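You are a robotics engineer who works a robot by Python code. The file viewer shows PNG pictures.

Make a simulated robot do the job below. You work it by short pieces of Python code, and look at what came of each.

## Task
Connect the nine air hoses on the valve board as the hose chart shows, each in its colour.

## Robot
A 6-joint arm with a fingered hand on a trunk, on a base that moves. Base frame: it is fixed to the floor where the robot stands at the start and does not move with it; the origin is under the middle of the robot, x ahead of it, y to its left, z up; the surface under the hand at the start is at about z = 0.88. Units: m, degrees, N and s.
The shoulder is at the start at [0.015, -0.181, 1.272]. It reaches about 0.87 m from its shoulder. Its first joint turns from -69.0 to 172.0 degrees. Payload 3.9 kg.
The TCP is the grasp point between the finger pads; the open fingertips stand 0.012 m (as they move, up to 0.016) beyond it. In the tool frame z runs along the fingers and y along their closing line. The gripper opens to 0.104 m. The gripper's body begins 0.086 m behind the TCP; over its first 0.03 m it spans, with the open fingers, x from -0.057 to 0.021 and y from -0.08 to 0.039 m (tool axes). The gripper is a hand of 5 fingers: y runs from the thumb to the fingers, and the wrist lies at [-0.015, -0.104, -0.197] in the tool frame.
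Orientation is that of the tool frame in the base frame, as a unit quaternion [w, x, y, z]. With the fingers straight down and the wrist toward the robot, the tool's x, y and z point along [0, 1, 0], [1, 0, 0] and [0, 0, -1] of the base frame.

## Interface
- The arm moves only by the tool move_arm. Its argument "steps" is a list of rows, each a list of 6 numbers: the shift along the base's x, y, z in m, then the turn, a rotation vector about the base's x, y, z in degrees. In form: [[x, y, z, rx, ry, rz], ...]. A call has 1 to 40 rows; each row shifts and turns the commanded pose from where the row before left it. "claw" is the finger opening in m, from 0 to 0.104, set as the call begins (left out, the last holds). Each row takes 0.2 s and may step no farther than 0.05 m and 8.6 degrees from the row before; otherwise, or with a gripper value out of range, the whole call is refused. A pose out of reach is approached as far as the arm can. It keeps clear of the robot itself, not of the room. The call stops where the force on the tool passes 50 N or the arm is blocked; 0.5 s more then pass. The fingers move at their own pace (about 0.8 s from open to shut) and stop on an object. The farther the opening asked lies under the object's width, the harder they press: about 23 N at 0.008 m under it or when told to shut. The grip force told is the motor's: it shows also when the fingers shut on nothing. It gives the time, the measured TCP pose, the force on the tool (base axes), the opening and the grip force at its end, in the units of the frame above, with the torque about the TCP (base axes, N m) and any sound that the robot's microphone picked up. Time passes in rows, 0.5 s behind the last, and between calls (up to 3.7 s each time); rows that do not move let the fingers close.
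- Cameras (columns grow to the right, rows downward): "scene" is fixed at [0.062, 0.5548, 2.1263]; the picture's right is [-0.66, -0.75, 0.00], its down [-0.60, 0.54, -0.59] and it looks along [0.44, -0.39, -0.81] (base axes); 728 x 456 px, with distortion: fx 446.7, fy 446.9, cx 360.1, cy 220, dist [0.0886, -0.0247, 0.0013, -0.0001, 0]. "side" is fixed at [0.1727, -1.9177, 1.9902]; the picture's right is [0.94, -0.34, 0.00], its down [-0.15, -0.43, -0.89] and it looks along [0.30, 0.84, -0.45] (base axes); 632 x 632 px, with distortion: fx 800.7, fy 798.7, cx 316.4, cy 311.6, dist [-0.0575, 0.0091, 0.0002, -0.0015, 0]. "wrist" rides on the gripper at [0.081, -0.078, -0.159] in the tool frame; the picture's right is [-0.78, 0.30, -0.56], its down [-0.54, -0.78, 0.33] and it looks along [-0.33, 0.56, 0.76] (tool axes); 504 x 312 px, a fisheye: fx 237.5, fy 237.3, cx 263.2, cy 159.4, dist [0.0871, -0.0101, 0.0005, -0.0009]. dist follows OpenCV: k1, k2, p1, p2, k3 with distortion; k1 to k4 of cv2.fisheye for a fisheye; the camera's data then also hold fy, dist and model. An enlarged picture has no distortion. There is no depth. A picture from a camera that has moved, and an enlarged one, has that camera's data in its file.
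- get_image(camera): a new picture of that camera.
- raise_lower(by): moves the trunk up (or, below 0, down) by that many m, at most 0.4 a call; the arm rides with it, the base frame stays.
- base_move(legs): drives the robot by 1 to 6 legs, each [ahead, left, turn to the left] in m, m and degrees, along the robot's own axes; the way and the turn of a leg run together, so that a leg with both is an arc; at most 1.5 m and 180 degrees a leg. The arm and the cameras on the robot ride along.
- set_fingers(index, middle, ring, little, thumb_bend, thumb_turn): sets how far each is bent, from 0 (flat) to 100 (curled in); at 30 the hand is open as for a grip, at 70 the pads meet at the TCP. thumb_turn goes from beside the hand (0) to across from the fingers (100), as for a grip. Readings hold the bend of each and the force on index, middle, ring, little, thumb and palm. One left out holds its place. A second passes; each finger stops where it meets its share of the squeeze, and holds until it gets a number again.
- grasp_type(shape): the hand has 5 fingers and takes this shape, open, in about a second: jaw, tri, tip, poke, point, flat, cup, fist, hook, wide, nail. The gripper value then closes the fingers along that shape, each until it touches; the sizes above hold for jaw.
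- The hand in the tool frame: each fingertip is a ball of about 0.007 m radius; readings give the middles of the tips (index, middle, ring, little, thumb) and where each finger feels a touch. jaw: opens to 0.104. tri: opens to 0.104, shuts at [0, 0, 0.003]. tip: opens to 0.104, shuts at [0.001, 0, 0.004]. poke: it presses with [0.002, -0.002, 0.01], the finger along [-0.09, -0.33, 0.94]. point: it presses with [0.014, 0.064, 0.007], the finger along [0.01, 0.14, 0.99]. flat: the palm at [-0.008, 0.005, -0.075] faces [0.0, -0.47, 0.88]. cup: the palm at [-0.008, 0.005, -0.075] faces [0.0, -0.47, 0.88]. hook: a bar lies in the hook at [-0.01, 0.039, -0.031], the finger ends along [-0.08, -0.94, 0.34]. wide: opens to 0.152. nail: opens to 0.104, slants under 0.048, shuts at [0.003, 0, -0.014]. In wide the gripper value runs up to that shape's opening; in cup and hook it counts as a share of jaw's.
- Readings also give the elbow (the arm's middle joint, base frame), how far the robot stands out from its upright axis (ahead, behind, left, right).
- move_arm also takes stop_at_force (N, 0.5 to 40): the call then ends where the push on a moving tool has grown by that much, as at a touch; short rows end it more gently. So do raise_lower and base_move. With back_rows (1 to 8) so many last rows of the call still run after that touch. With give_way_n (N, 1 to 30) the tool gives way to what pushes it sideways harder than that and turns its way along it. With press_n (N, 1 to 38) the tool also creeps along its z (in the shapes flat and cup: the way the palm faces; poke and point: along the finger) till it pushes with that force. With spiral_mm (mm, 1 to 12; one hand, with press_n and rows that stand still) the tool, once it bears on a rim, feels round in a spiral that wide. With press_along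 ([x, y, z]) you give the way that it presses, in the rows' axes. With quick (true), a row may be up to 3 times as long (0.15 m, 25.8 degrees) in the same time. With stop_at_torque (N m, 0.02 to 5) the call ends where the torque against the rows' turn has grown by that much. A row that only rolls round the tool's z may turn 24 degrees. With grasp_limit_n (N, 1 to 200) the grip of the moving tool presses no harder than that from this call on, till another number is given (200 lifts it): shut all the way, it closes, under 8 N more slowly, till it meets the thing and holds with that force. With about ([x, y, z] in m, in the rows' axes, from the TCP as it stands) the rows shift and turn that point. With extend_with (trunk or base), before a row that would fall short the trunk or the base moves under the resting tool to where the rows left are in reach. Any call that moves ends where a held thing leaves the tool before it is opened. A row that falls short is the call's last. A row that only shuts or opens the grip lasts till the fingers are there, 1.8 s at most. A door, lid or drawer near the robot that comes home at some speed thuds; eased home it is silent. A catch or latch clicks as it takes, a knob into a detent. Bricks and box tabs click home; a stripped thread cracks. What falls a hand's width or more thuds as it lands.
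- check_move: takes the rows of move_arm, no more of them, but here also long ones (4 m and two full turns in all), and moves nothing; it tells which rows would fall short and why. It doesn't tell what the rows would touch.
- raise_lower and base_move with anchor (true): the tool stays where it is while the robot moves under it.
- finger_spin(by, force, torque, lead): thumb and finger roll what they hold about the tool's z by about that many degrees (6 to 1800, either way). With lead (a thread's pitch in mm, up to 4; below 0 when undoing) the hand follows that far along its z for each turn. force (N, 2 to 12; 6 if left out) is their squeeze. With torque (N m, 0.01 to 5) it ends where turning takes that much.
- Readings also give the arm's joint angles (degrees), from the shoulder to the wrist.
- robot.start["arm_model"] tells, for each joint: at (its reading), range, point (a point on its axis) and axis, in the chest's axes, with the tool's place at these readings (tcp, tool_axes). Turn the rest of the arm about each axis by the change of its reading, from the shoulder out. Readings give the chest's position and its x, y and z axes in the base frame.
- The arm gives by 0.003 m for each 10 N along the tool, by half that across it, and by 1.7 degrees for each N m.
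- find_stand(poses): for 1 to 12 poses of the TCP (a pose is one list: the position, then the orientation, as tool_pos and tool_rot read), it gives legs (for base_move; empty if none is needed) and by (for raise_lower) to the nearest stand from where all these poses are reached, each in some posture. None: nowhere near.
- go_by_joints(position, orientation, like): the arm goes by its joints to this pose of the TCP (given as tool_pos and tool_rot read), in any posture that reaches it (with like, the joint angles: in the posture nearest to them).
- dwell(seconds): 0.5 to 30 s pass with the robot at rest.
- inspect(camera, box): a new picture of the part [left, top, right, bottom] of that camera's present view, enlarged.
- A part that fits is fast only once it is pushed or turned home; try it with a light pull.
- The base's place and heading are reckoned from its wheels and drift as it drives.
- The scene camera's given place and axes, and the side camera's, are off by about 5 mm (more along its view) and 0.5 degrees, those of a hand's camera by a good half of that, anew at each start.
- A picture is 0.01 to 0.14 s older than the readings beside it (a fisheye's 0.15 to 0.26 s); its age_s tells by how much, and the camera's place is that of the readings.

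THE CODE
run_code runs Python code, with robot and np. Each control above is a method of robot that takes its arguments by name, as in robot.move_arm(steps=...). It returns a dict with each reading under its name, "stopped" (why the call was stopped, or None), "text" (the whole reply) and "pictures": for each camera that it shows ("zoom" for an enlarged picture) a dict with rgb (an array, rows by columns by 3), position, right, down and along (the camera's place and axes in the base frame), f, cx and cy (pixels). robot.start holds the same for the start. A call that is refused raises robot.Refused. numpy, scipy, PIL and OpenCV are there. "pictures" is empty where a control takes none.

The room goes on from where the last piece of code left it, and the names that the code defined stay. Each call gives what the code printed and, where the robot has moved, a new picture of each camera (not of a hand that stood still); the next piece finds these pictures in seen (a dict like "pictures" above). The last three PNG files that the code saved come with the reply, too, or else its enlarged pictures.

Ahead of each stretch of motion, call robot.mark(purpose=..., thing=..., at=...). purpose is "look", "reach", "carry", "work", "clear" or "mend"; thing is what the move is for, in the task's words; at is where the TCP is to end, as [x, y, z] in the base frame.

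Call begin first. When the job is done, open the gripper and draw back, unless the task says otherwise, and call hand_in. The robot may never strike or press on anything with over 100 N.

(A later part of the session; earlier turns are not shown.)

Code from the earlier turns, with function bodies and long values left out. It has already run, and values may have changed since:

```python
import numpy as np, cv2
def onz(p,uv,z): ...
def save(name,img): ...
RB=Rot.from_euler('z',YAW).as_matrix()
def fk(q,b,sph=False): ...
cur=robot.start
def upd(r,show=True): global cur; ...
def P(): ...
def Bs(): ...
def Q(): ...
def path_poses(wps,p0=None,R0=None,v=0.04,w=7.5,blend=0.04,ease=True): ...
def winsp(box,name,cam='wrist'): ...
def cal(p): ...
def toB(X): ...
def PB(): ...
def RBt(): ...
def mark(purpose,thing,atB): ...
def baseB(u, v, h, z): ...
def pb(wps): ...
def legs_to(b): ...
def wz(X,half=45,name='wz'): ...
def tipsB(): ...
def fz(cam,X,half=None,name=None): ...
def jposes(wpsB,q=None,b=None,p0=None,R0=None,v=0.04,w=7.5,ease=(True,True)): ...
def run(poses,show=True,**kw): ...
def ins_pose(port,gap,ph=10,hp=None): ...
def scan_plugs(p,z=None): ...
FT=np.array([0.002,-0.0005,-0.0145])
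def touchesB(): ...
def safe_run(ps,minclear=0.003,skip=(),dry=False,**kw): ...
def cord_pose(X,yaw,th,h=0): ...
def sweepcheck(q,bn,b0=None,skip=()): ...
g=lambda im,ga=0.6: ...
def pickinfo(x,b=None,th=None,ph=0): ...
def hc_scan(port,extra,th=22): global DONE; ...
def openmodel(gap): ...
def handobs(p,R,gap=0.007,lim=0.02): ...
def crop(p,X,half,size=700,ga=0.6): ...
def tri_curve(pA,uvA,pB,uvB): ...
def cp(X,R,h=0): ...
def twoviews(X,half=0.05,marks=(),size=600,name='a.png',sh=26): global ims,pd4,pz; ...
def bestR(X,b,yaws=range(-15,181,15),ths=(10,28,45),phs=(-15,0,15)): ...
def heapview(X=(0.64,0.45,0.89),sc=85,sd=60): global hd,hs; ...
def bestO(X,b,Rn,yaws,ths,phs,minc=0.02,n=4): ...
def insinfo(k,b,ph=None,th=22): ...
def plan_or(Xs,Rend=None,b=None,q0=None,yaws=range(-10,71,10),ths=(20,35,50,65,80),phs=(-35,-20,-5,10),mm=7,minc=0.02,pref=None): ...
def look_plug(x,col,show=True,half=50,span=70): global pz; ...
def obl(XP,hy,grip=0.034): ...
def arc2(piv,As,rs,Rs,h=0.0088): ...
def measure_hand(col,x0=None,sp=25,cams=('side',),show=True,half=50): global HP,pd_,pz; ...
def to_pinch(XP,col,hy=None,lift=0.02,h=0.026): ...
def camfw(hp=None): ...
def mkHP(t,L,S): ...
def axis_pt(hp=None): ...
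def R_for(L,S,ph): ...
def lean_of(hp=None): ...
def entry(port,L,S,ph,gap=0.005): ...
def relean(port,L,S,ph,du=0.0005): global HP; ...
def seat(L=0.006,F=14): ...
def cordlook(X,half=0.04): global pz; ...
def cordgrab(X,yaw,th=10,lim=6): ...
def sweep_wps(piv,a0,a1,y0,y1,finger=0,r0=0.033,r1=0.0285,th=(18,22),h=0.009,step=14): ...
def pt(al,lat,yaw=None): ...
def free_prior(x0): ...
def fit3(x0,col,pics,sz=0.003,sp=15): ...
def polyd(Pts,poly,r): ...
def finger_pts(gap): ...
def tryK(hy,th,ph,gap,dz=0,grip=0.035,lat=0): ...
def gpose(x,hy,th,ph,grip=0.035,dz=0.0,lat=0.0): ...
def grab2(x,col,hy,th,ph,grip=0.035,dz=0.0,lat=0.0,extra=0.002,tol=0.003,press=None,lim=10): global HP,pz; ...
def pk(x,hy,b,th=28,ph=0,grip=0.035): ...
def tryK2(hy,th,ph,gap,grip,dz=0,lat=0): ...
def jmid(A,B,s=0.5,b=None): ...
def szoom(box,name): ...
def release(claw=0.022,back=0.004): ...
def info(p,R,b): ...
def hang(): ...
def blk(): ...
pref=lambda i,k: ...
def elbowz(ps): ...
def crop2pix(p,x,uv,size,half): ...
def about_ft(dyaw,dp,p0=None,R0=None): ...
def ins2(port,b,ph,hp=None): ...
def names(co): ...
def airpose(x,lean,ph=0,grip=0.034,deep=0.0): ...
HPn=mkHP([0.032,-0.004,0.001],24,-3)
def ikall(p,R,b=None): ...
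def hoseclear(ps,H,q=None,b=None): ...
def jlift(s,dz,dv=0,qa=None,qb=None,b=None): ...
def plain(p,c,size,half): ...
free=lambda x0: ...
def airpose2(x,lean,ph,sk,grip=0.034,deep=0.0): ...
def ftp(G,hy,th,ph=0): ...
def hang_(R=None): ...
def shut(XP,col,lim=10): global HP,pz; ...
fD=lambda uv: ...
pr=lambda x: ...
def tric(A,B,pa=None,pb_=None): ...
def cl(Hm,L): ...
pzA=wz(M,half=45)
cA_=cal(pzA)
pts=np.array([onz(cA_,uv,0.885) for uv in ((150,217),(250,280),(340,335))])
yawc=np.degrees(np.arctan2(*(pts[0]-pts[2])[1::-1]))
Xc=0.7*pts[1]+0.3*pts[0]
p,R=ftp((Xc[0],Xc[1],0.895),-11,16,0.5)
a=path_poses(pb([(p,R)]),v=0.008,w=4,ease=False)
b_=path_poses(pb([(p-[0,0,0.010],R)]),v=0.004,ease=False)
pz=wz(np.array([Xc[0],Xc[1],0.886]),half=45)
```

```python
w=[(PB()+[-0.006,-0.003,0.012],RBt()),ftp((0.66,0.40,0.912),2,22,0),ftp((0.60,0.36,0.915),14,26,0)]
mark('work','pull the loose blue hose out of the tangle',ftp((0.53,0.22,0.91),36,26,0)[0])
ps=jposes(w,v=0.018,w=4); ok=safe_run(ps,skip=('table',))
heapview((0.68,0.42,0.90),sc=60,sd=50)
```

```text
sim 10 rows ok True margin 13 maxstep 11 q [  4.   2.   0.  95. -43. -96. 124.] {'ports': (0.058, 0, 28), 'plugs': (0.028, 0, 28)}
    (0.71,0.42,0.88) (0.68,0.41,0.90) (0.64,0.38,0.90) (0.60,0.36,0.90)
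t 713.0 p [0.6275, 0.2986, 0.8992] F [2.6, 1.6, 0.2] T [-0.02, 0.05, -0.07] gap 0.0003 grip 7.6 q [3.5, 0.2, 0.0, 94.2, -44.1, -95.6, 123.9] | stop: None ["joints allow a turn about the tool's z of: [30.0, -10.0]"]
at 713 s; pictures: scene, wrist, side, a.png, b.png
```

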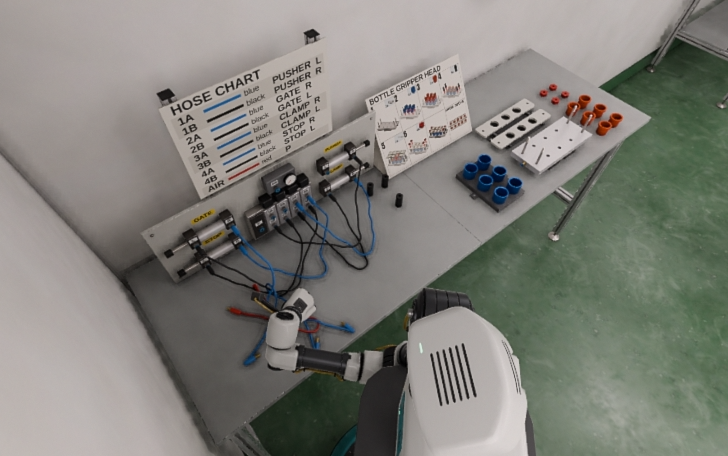

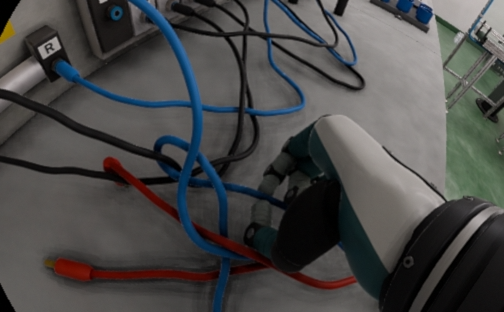

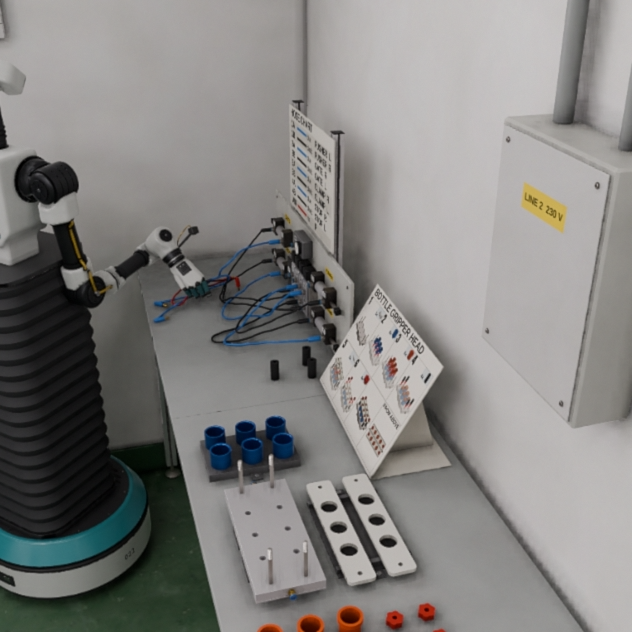

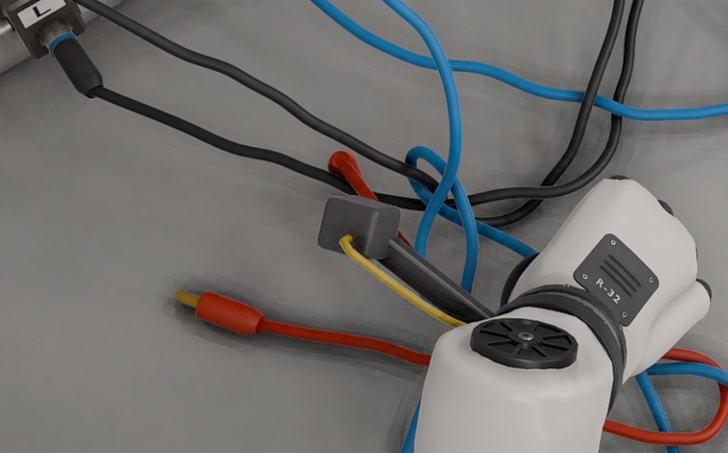

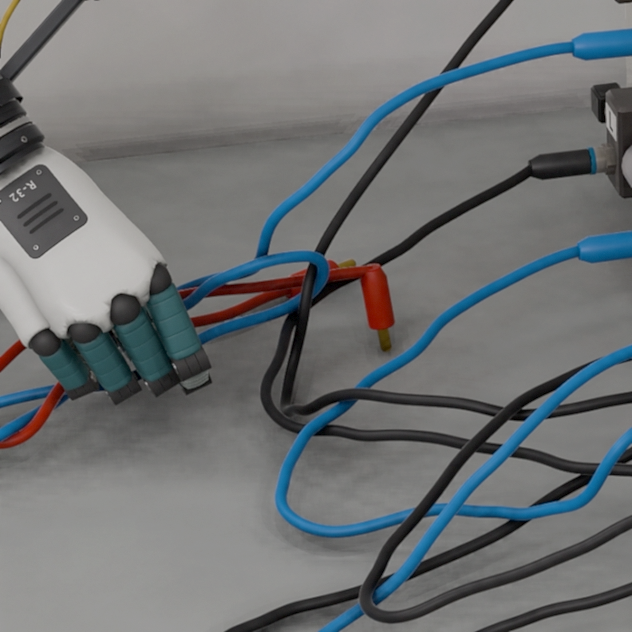

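```python
tW=winsp([130,100,342,312],'tW'); save('a.png',g(cv2.resize(tW['rgb'],None,fx=2,fy=2,interpolation=cv2.INTER_CUBIC),0.6))
hs=fz('scene',np.array([0.56,0.40,0.89]),half=70); save('b.png',g(hs['rgb'],0.7))
tA=szoom([145,265,245,330],'tA'); save('c.png',g(tA['rgb'],0.7))
for c_,x_,n,s in scan_plugs(cal(hs)): print(c_,x_.round(3),n,s)
```

```text
blue [ 0.469  0.27   0.889 12.725  0.006] 45 0.91
black [  0.493   0.339   0.889 255.033   0.003] 14 0.51
black [ 0.519  0.378  0.889 56.786 -0.001] 15 0.5
blue [  0.474   0.351   0.889 318.961   0.002] 36 0.67
blue [  0.534   0.503   0.889 264.751   0.004] 45 0.95
at 713 s; pictures: a.png, b.png, c.png
```

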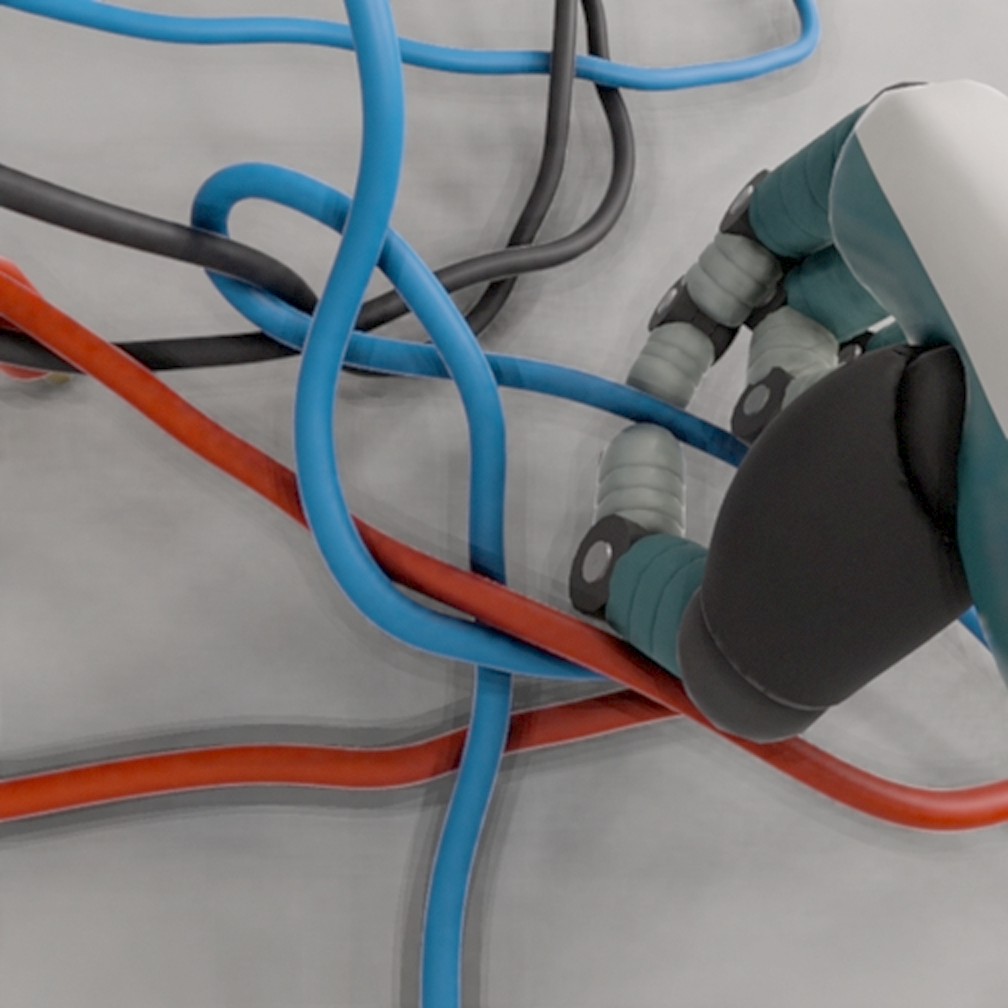

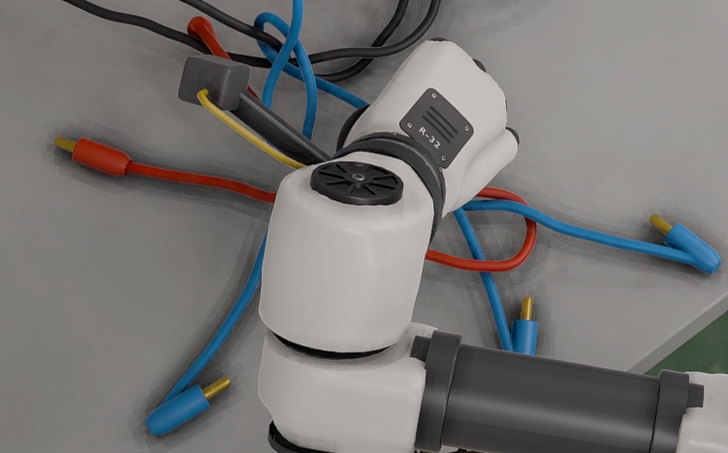

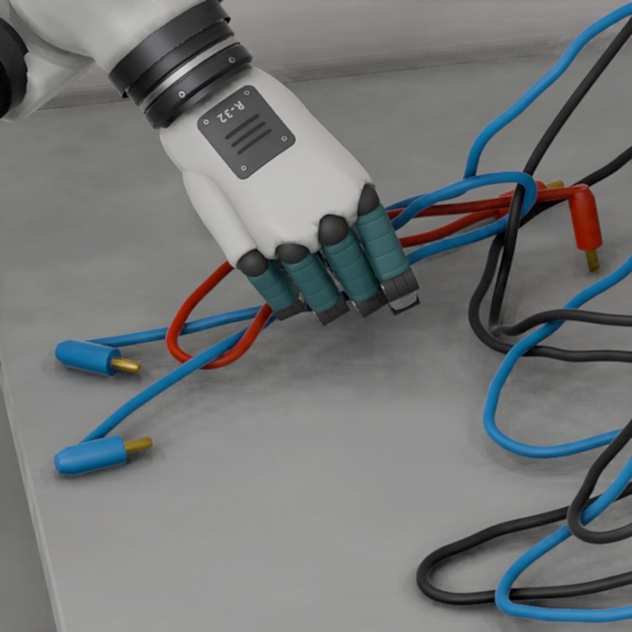

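```python
w=[ftp((0.578,0.30,0.917),30,27,0),ftp((0.555,0.225,0.917),45,27,0)]
ps=jposes(w,v=0.016,w=4); ok=safe_run(ps+[ps[-1]]*2,skip=('table',))
tW=winsp([80,70,322,312],'tW'); save('a.png',g(cv2.resize(tW['rgb'],None,fx=2,fy=2,interpolation=cv2.INTER_CUBIC),0.6))
heapview((0.60,0.36,0.89),sc=80,sd=60); save('c.png',g(cv2.resize(tW['rgb'],None,fx=2,fy=2,interpolation=cv2.INTER_CUBIC),0.6))
```

```text
sim 13 rows ok True margin 20 maxstep 6 q [-40.  36.   0. 122. -19. -71. 131.] {}
    (0.60,0.35,0.90) (0.59,0.32,0.90) (0.57,0.28,0.90) (0.56,0.23,0.90) (0.56,0.23,0.90)
t 716.8 p [0.5714, 0.1748, 0.9011] F [0.4, 0.4, -0.9] T [0.03, 0.01, -0.02] gap 0.0003 grip 4.2 q [-37.9, 31.8, 0.0, 121.9, -20.4, -72.0, 126.2] | stop: None ['mean force: [1.12, 0.45, 0.03]', "joints allow a turn about the tool's z of: [60.0, -70.0]"]
at 718 s; pictures: scene, wrist, side, a.png, b.png, c.png
```

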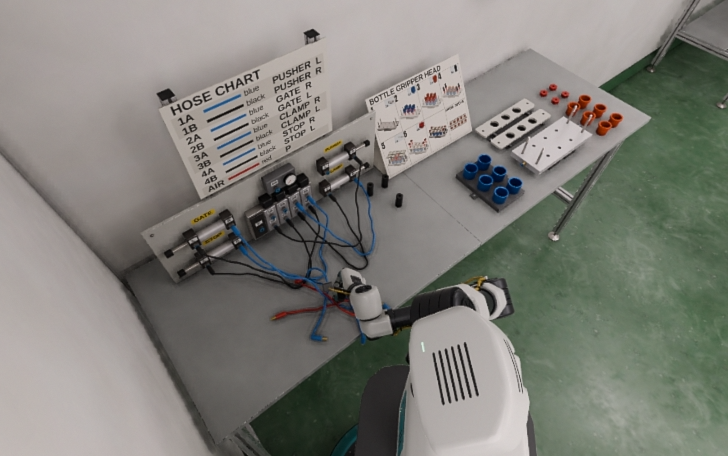

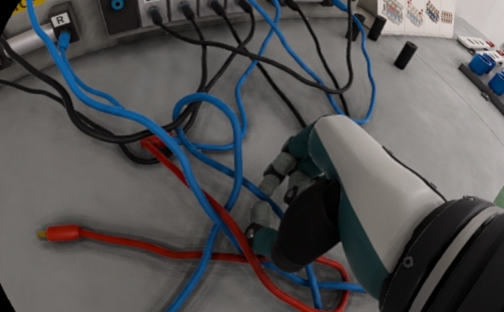

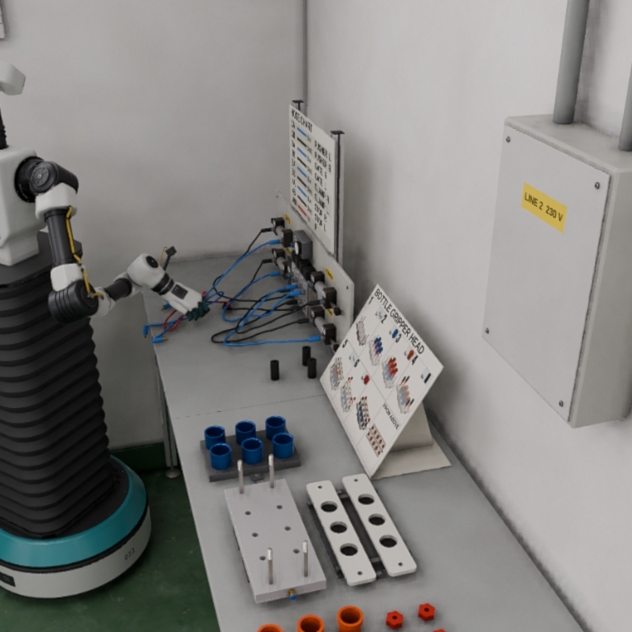

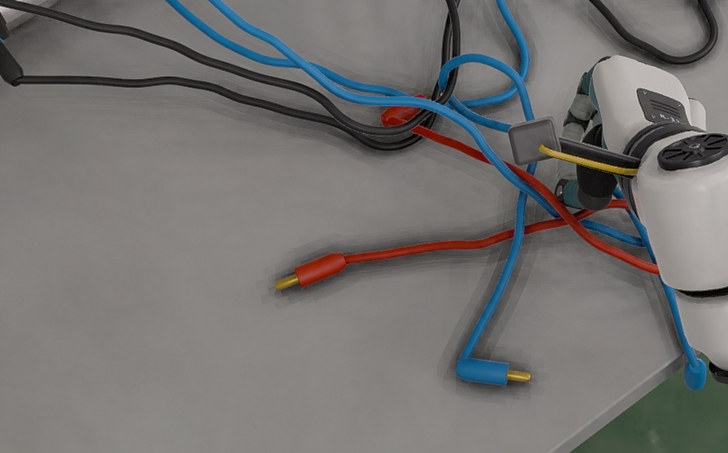

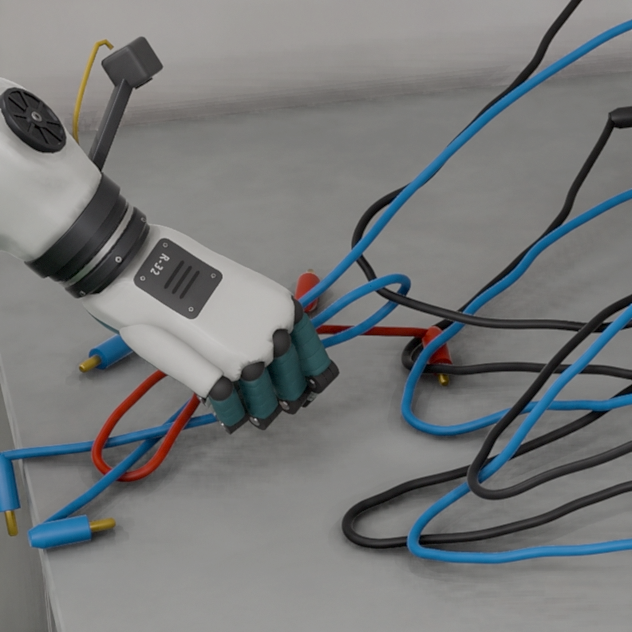

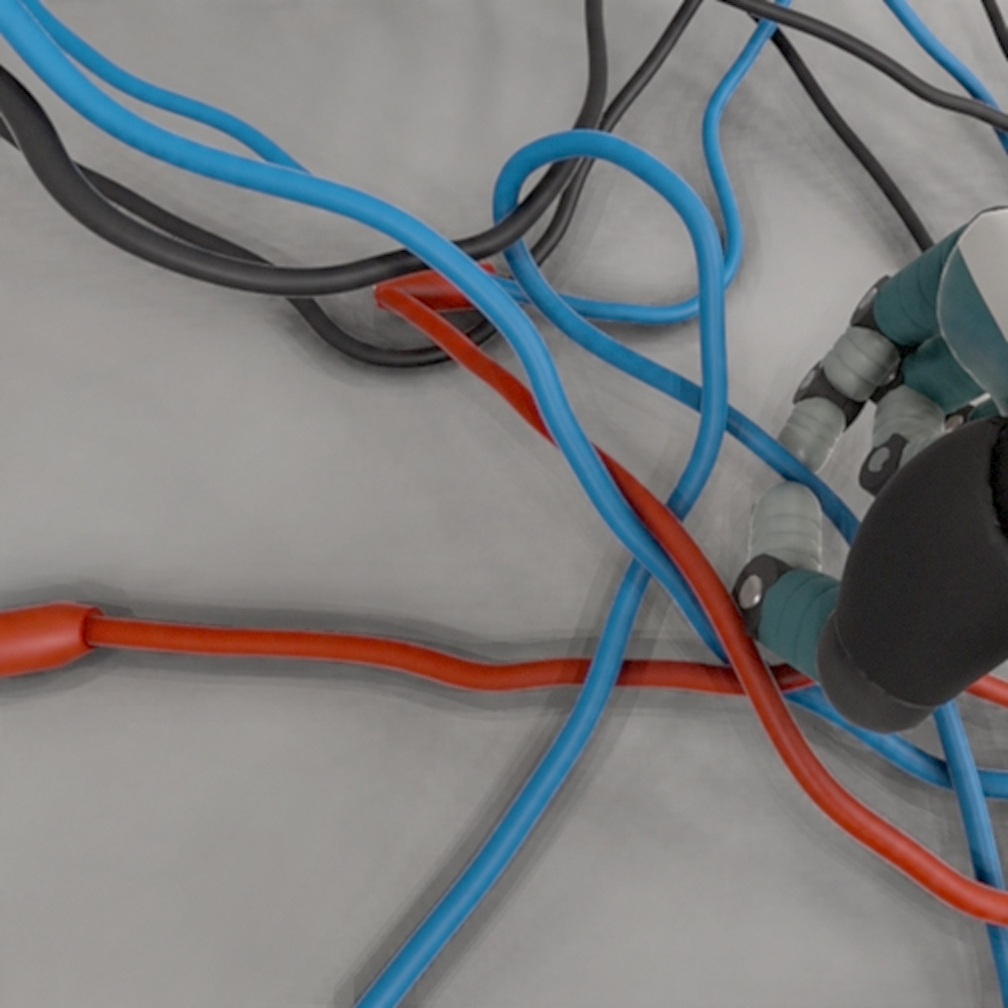

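```python
for (u,v,h) in ((0.10,0.26,26),(0.10,0.24,28),(0.10,0.22,30),(0.11,0.20,28),(0.10,0.26,32)):
    b=baseB(u,v,h,1.346); R_,p_=fk(Q(),b); R0_,p0_=fk(Q(),Bs()); G=toB(p_-p0_+P())+RB.T@R_@FT
    print((u,v,h),G.round(3),'PL',[ins2('PUSHER L',b,ph) for ph in (0,10)],'2A',ins2('2A',b,-6),'P',ins2('P',b,-8),np.round(legs_to(b),3))
TARGET='PUSHER L'
for ph in (-10,0,10,20,30):
    print(ph,handobs(*ins_pose('PUSHER L',-0.019,ph,hp=HPn)))
TARGET=None
```

```text
(0.1, 0.26, 26) [ 0.533 -0.011  0.916] PL [[(60, 22), (80, 12)], [(64, 19), (85, 9)]] 2A [(19, 17), (52, 20)] P [None, None] [[ -0.022  -0.098 -18.21 ]]
(0.1, 0.24, 28) [ 0.542 -0.016  0.916] PL [[(61, 20), (81, 10)], [(66, 18), (86, 8)]] 2A [(17, 15), (51, 19)] P [None, None] [[ -0.035  -0.114 -16.21 ]]
(0.1, 0.22, 30) [ 0.55  -0.021  0.916] PL [[(62, 18), (82, 9)], [(68, 16), (87, 6)]] 2A [None, (50, 18)] P [None, None] [[ -0.049  -0.129 -14.21 ]]
(0.11, 0.2, 28) [ 0.552 -0.056  0.916] PL [[(62, 18), (81, 9)], [(67, 15), (86, 6)]] 2A [None, (46, 16)] P [None, None] [[ -0.051  -0.152 -16.21 ]]
(0.1, 0.26, 32) [0.558 0.035 0.916] PL [[(67, 17), (87, 7)], [(72, 15), (92, 6)]] 2A [(35, 26), (60, 16)] P [None, (33, 18)] [[ -0.027  -0.096 -12.21 ]]
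-10 {}
0 {}
10 {}
20 {}
30 {}
at 718 s; pictures: none, as the robot has not moved
```

```python
bn=baseB(0.075,0.285,30,1.346); print(sweepcheck(Q(),bn))
mark('work','pull the loose blue hose out of the tangle',np.array([0.52,0.03,0.90]))
r=upd(robot.base_move(legs=legs_to(bn),stop_at_force=7)); print(PB().round(3))
tW=winsp([40,30,322,312],'tW')
heapview((0.58,0.24,0.89),sc=90,sd=65); save('c.png',g(cv2.resize(tW['rgb'],None,fx=2,fy=2,interpolation=cv2.INTER_CUBIC),0.6))
```

```text
{'table': 0.029}
t 720.8 p [0.5242, -0.0047, 0.9008] F [1.7, 2.4, -0.2] T [-0.04, 0.03, -0.04] gap 0.0 grip 10.2 q [-38.0, 31.8, 0.0, 121.9, -20.4, -72.0, 126.2] | stop: None []
[0.528 0.047 0.902]
at 721 s; pictures: scene, wrist, side, a.png, b.png, c.png
```

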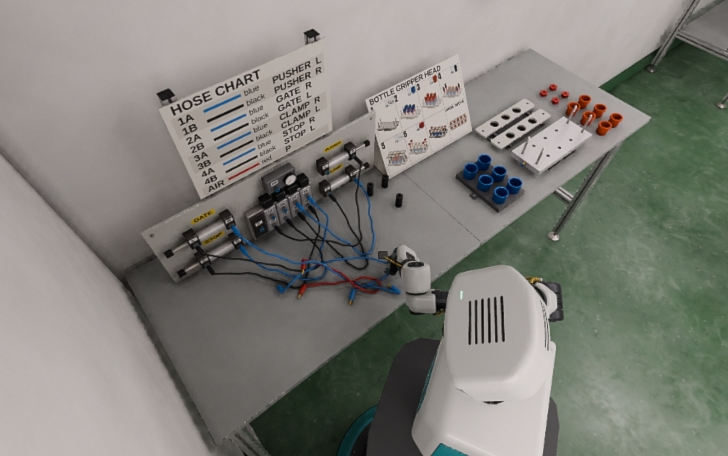

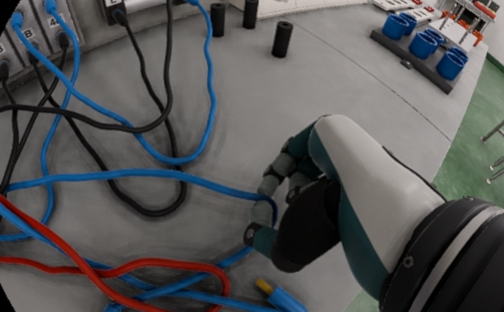

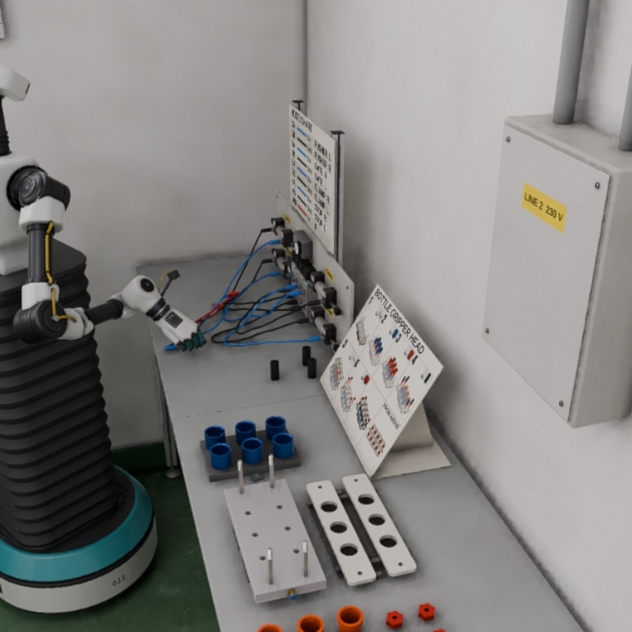

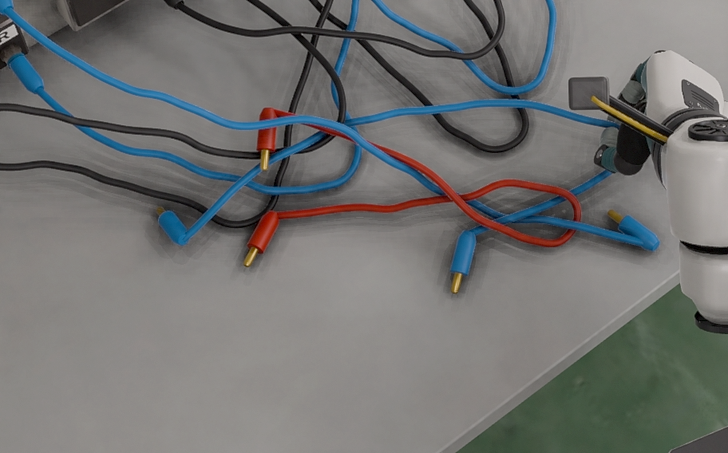

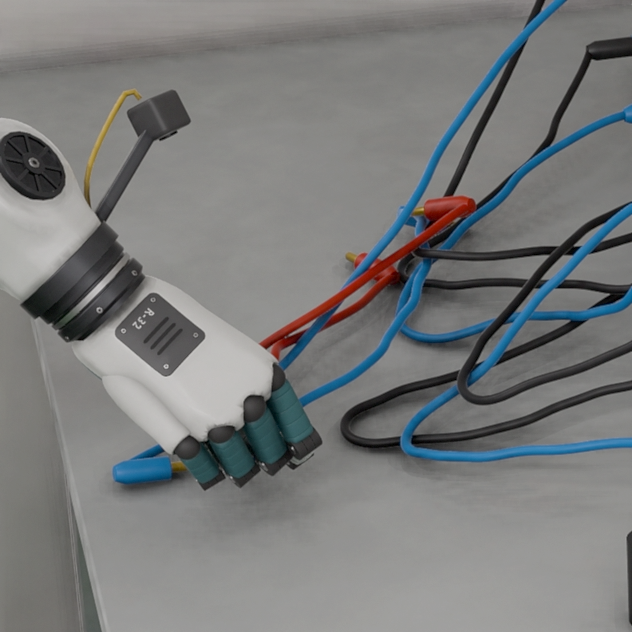

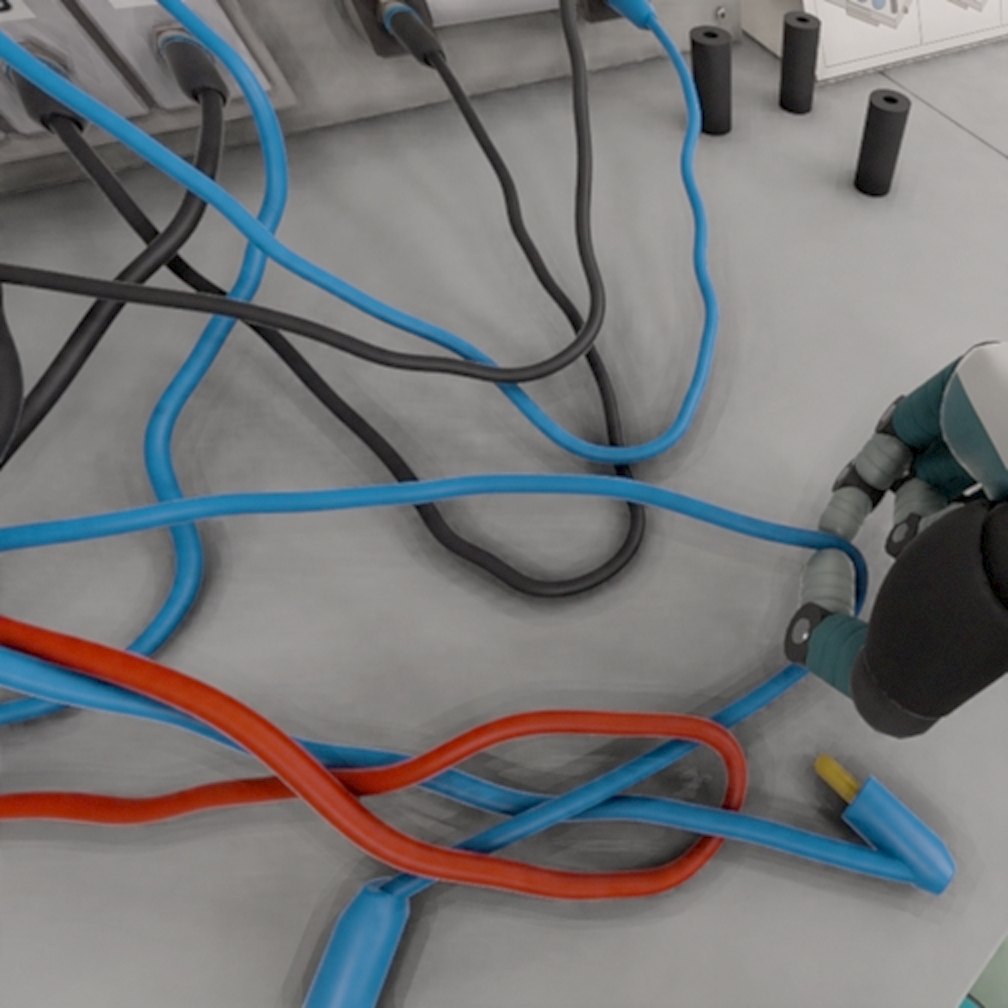

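```python
hs=fz('scene',np.array([0.64,0.30,0.90]),half=36); save('a.png',g(hs['rgb'],0.65))
hd=fz('side',np.array([0.64,0.30,0.90]),half=26); save('b.png',g(hd['rgb'],0.65))
print(hang_())
for G in ((0.525,-0.05,0.915),(0.525,-0.13,0.915),(0.53,-0.21,0.915),(0.54,-0.27,0.915)):
    print(G,[(hy,[(a[0][0],a[0][1],a[0][3],a[0][5],a[1]) for a in ikall(*ftp(G,hy,27,0))]) for hy in (0,15,30,45)])
```

```text
[30.9 27.2  0.4]
(0.525, -0.05, 0.915) [(0, [(-38, 45, 118, -90, 16)]), (15, [(-54, 60, 119, -75, 7)]), (30, []), (45, [])]
(0.525, -0.13, 0.915) [(0, []), (15, []), (30, []), (45, [])]
(0.53, -0.21, 0.915) [(0, []), (15, []), (30, []), (45, [])]
(0.54, -0.27, 0.915) [(0, []), (15, []), (30, []), (45, [])]
at 721 s; pictures: a.png, b.png
```

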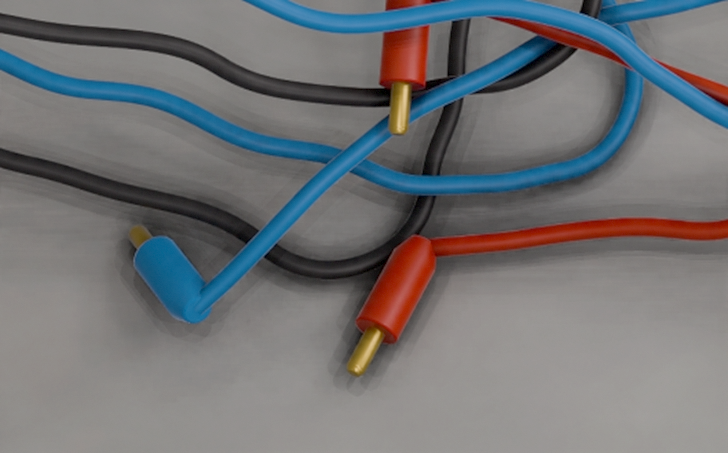

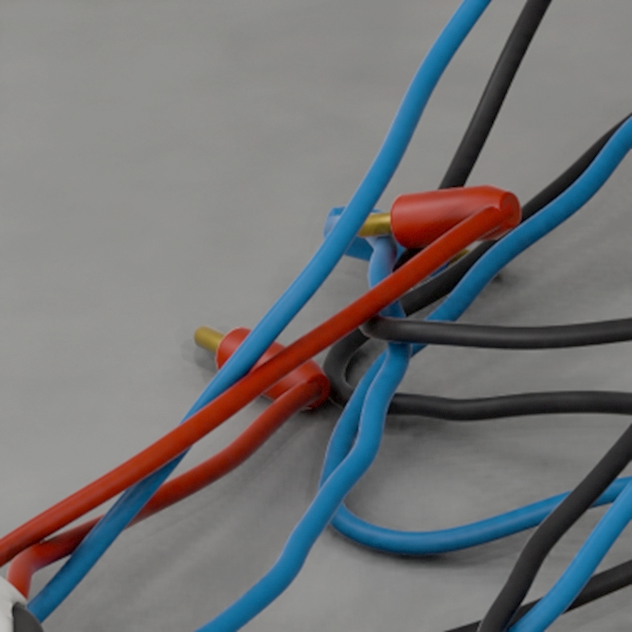

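```python
for (u,v,h) in ((0.09,0.25,8),(0.09,0.25,14),(0.09,0.18,12),(0.09,0.18,18),(0.08,0.12,16),(0.08,0.12,22)):
    b=baseB(u,v,h,1.346); R_,p_=fk(Q(),b); R0_,p0_=fk(Q(),Bs()); G=toB(p_-p0_+P())+RB.T@R_@FT
    f_=lambda *a:[(x_[0][0],x_[0][5],x_[1]) for x_ in ikall(*ftp(*a),b)]
    print((u,v,h),G.round(2),'end',[f_((0.53,-0.25,0.915),hy,27,0) for hy in (0,20)],'pick',[f_((0.51,-0.08,0.889),hy,28,0) for hy in (80,105)],'PL',[ins2('PUSHER L',b,ph) for ph in (0,10)])
```

```text
(0.09, 0.25, 8) [ 0.41 -0.13  0.92] end [[(-15, -70, 45)], [(-27, -49, 39)]] pick [[(-27, -28, 37)], [(-16, -42, 47)]] PL [[(19, 17), (55, 19)], [(28, 22), (60, 21)]]
(0.09, 0.25, 14) [ 0.45 -0.1   0.92] end [[(-31, -67, 28)], []] pick [[(-42, -12, 24)], [(-32, -24, 34)]] PL [[(35, 26), (63, 22)], [(41, 29), (67, 19)]]
(0.09, 0.18, 12) [ 0.44 -0.18  0.92] end [[(-18, -78, 37)], [(-31, -58, 35)]] pick [[(-29, -33, 31)], [(-23, -36, 36)]] PL [[None, (54, 16)], [(30, 20), (60, 18)]]
(0.09, 0.18, 18) [ 0.48 -0.14  0.92] end [[(-32, -77, 26)], []] pick [[(-41, -21, 25)], [(-39, -15, 27)]] PL [[(36, 24), (62, 19)], [(43, 26), (68, 16)]]
(0.08, 0.12, 16) [ 0.46 -0.22  0.92] end [[(-17, -84, 31)], [(-29, -66, 33)]] pick [[(-27, -40, 28)], [(-23, -39, 32)]] PL [[None, (48, 14)], [(20, 18), (55, 16)]]
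(0.08, 0.12, 22) [ 0.49 -0.18  0.92] end [[(-28, -85, 30)], [(-45, -65, 21)]] pick [[(-37, -31, 28)], [(-37, -22, 29)]] PL [[(26, 23), (56, 18)], [(36, 25), (63, 16)]]
at 721 s; pictures: none, as the robot has not moved
```

```python
bn=baseB(0.105,0.17,15,1.346); print(sweepcheck(Q(),bn))
mark('work','pull the loose blue hose out of the tangle',np.array([0.48,-0.17,0.90]))
r=upd(robot.base_move(legs=legs_to(bn),stop_at_force=7)); print(PB().round(3))
tW=winsp([0,0,312,312],'tW')
heapview((0.55,0.08,0.89),sc=100,sd=70); save('c.png',g(cv2.resize(tW['rgb'],None,fx=2,fy=2,interpolation=cv2.INTER_CUBIC),0.6))
```

```text
{'table': 0.028}
t 724.1 p [0.4581, -0.2172, 0.9009] F [-0.6, -0.4, -0.4] T [0.06, -0.02, -0.04] gap 0.0 grip 4.5 q [-38.0, 31.7, 0.0, 122.0, -20.5, -72.0, 126.2] | stop: None []
[ 0.48  -0.17   0.902]
at 724 s; pictures: scene, wrist, side, a.png, b.png, c.png
```

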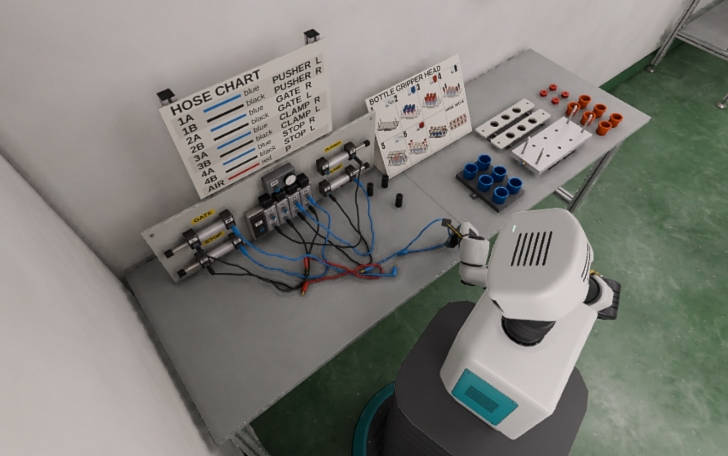

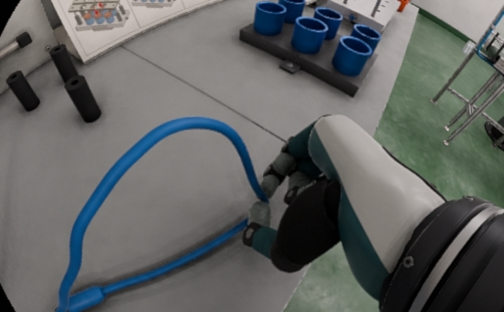

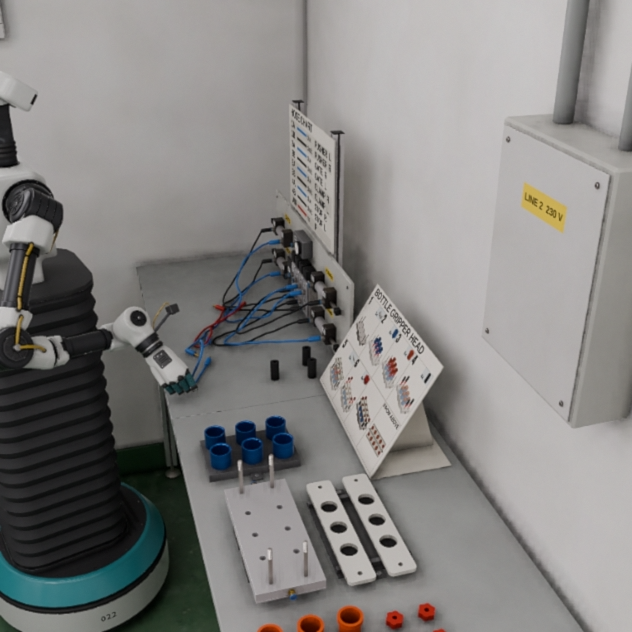

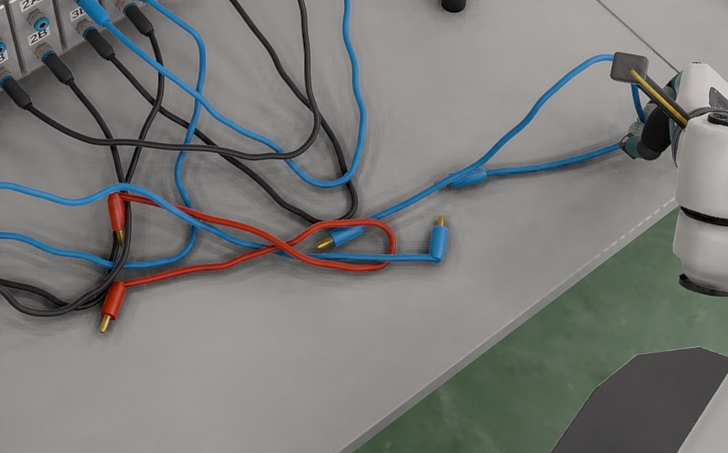

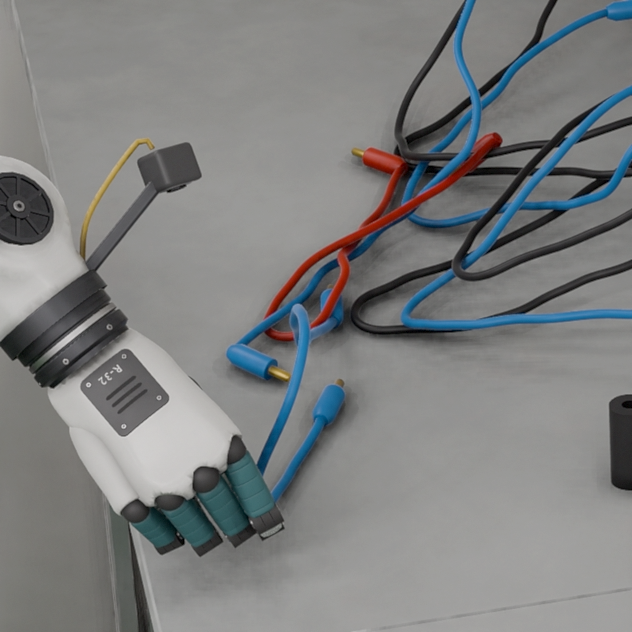

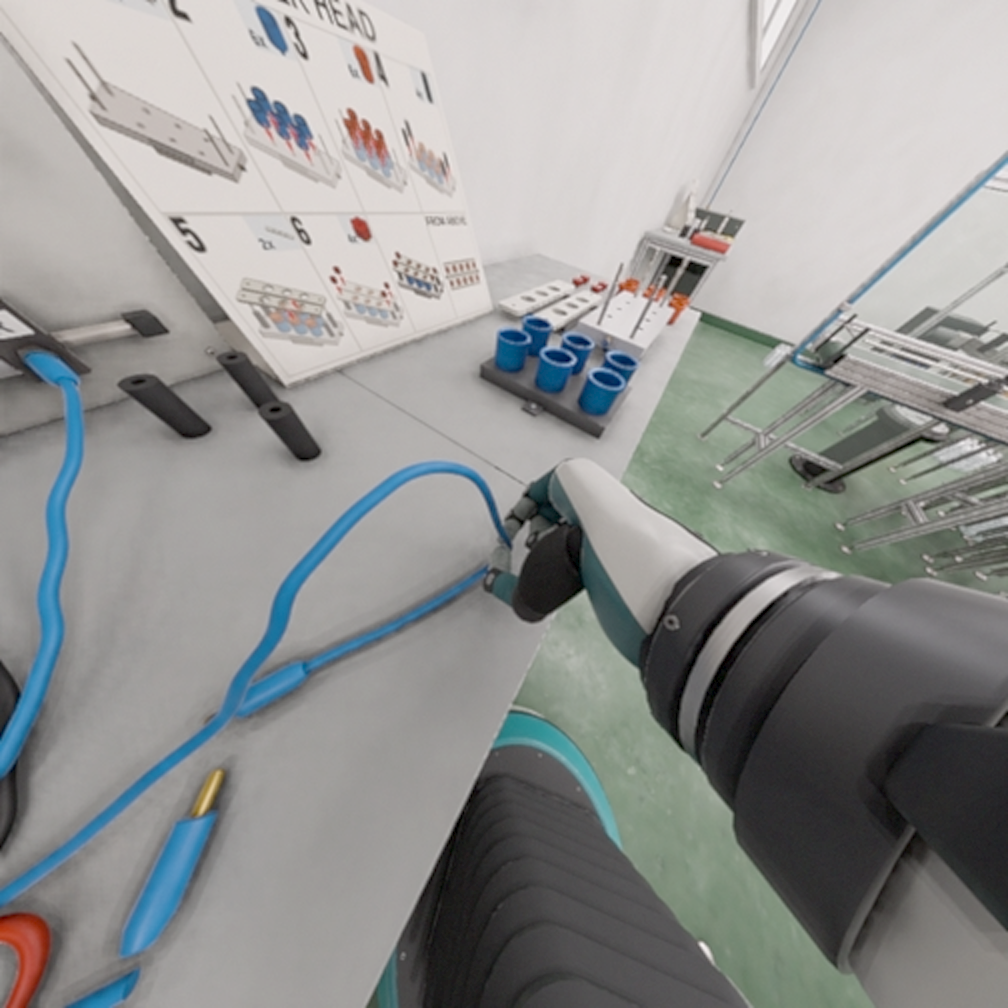

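```python
print(hang_())
w=[ftp((0.52,-0.235,0.915),10,27,0),ftp((0.565,-0.305,0.91),5,27,0)]
for p,R in w: print(ikall(p,R))
mark('work','pull the loose blue hose out of the tangle',w[-1][0])
ps=jposes(w,v=0.02,w=4); ok=safe_run(ps+[ps[-1]],skip=('table',))
heapview((0.55,-0.08,0.89),sc=90,sd=70)
for c_,x_,n,s in scan_plugs(cal(hs)): print(c_,x_.round(3),n,s)
```

```text
[16.5 27.2  0.4]
[([-37, 49, 0, 113, -8, -70, 141], 29, 156)]
[([-29, 54, 0, 100, 1, -65, 141], 31, 200)]
  sim 11 rows ok True margin 23 maxstep 4 q [-30.  54.   0. 100.   1. -65. 141.] {'cups': (0.041, 9, 16)}
    (0.50,-0.19,0.90) (0.53,-0.24,0.90) (0.55,-0.28,0.90) (0.57,-0.31,0.90)
t 727.0 p [0.5371, -0.3566, 0.8942] F [0.5, -0.4, -0.6] T [-0.01, -0.01, 0.03] gap 0.0 grip 4.4 q [-27.7, 51.4, 0.0, 100.5, -0.8, -67.2, 137.5] | stop: None ["joints allow a turn about the tool's z of: [60.0, -60.0]"]
blue [ 0.522 -0.113  0.889 98.042  0.001] 37 0.85
blue [ 0.566 -0.057  0.889 29.747  0.018] 56 0.85
blue [  0.527   0.011   0.889 312.201   0.01 ] 33 0.9
black [  0.541   0.063   0.889 329.36   -0.001] 9 0.48
black [  0.518   0.095   0.889 232.109   0.008] 30 0.53
black [ 0.606  0.216  0.889 66.905  0.001] 15 0.53
at 727 s; pictures: scene, wrist, side, a.png, b.png
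```

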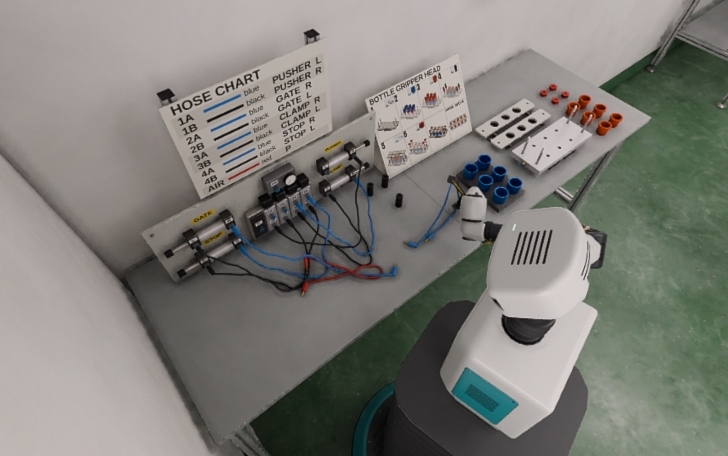

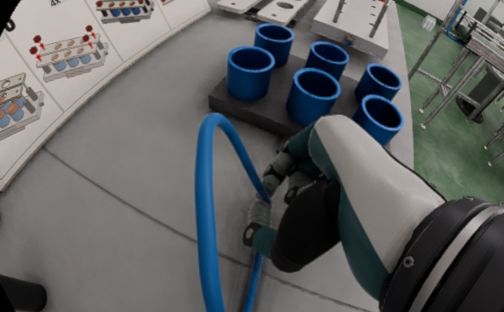

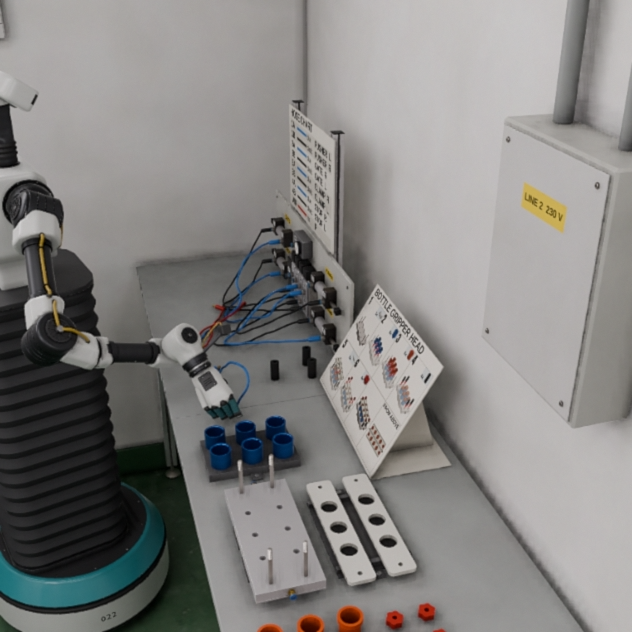

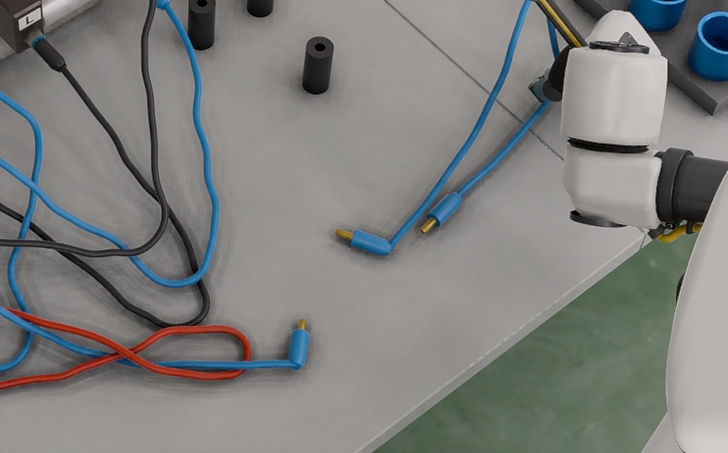

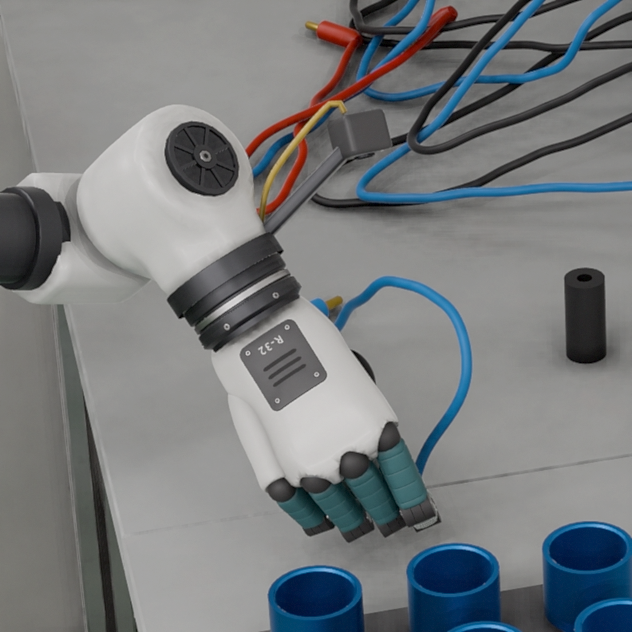

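```python
p,R=ftp((0.567,-0.305,0.893),5,27,0)
mark('clear','let go of the freed blue hose',p+[-0.02,0.02,0.07])
a=path_poses(pb([(p,R)]),v=0.01,ease=False); run(a,stop_at_force=3)
upd(robot.move_arm(steps=[[0]*6]*3,claw=0.034))
a=path_poses(pb([(p+[-0.004,0,0.02],R),(p+[-0.03,0.0,0.065],R)]),v=0.015); run(a+[a[-1]])
heapview((0.56,-0.17,0.89),sc=80,sd=60)
for c_,x_,n,s in scan_plugs(cal(hs)): print(c_,x_.round(3),n,s)
```

```text
t 728.1 p [0.5378, -0.3594, 0.88] F [0.4, 0.0, 1.9] T [0.04, 0.04, 0.01] gap 0.0001 grip 4.4 q [-25.0, 47.8, 0.0, 96.8, -2.9, -65.2, 134.7] | stop: None ["joints allow a turn about the tool's z of: [70.0, -60.0]"]
t 730.0 p [0.5376, -0.3594, 0.8795] F [-0.6, 0.1, 0.7] T [-0.02, 0.03, -0.01] gap 0.0343 grip 0.1 q [-25.0, 47.7, 0.0, 96.8, -3.1, -65.1, 134.7] | stop: None ['mean force: [0.18, -0.24, 0.17]', "joints allow a turn about the tool's z of: [70.0, -60.0]"]
t 731.6 p [0.5202, -0.3577, 0.9228] F [0.0, 0.6, 0.0] T [0.0, 0.0, 0.03] gap 0.0343 grip 0.1 q [-50.9, 78.3, 0.0, 109.1, 7.3, -64.0, 167.1] | stop: None ["out of reach, approached as far as the arm can: row 5 (row 5: the arm can't take that pose from this posture; short by 0.012 m and 0.0 degrees)", "joints allow a turn about the tool's z of: [0.0, 0.0]"]
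blue [ 0.523 -0.11   0.889 95.21   0.008] 41 0.82
blue [ 0.538 -0.074  0.889 85.407  0.003] 52 0.84
blue [  0.526   0.012   0.889 312.559   0.009] 35 0.92
red [ 0.584  0.151  0.889 73.775  0.003] 15 0.47
at 732 s; pictures: scene, wrist, side, a.png, b.png
```

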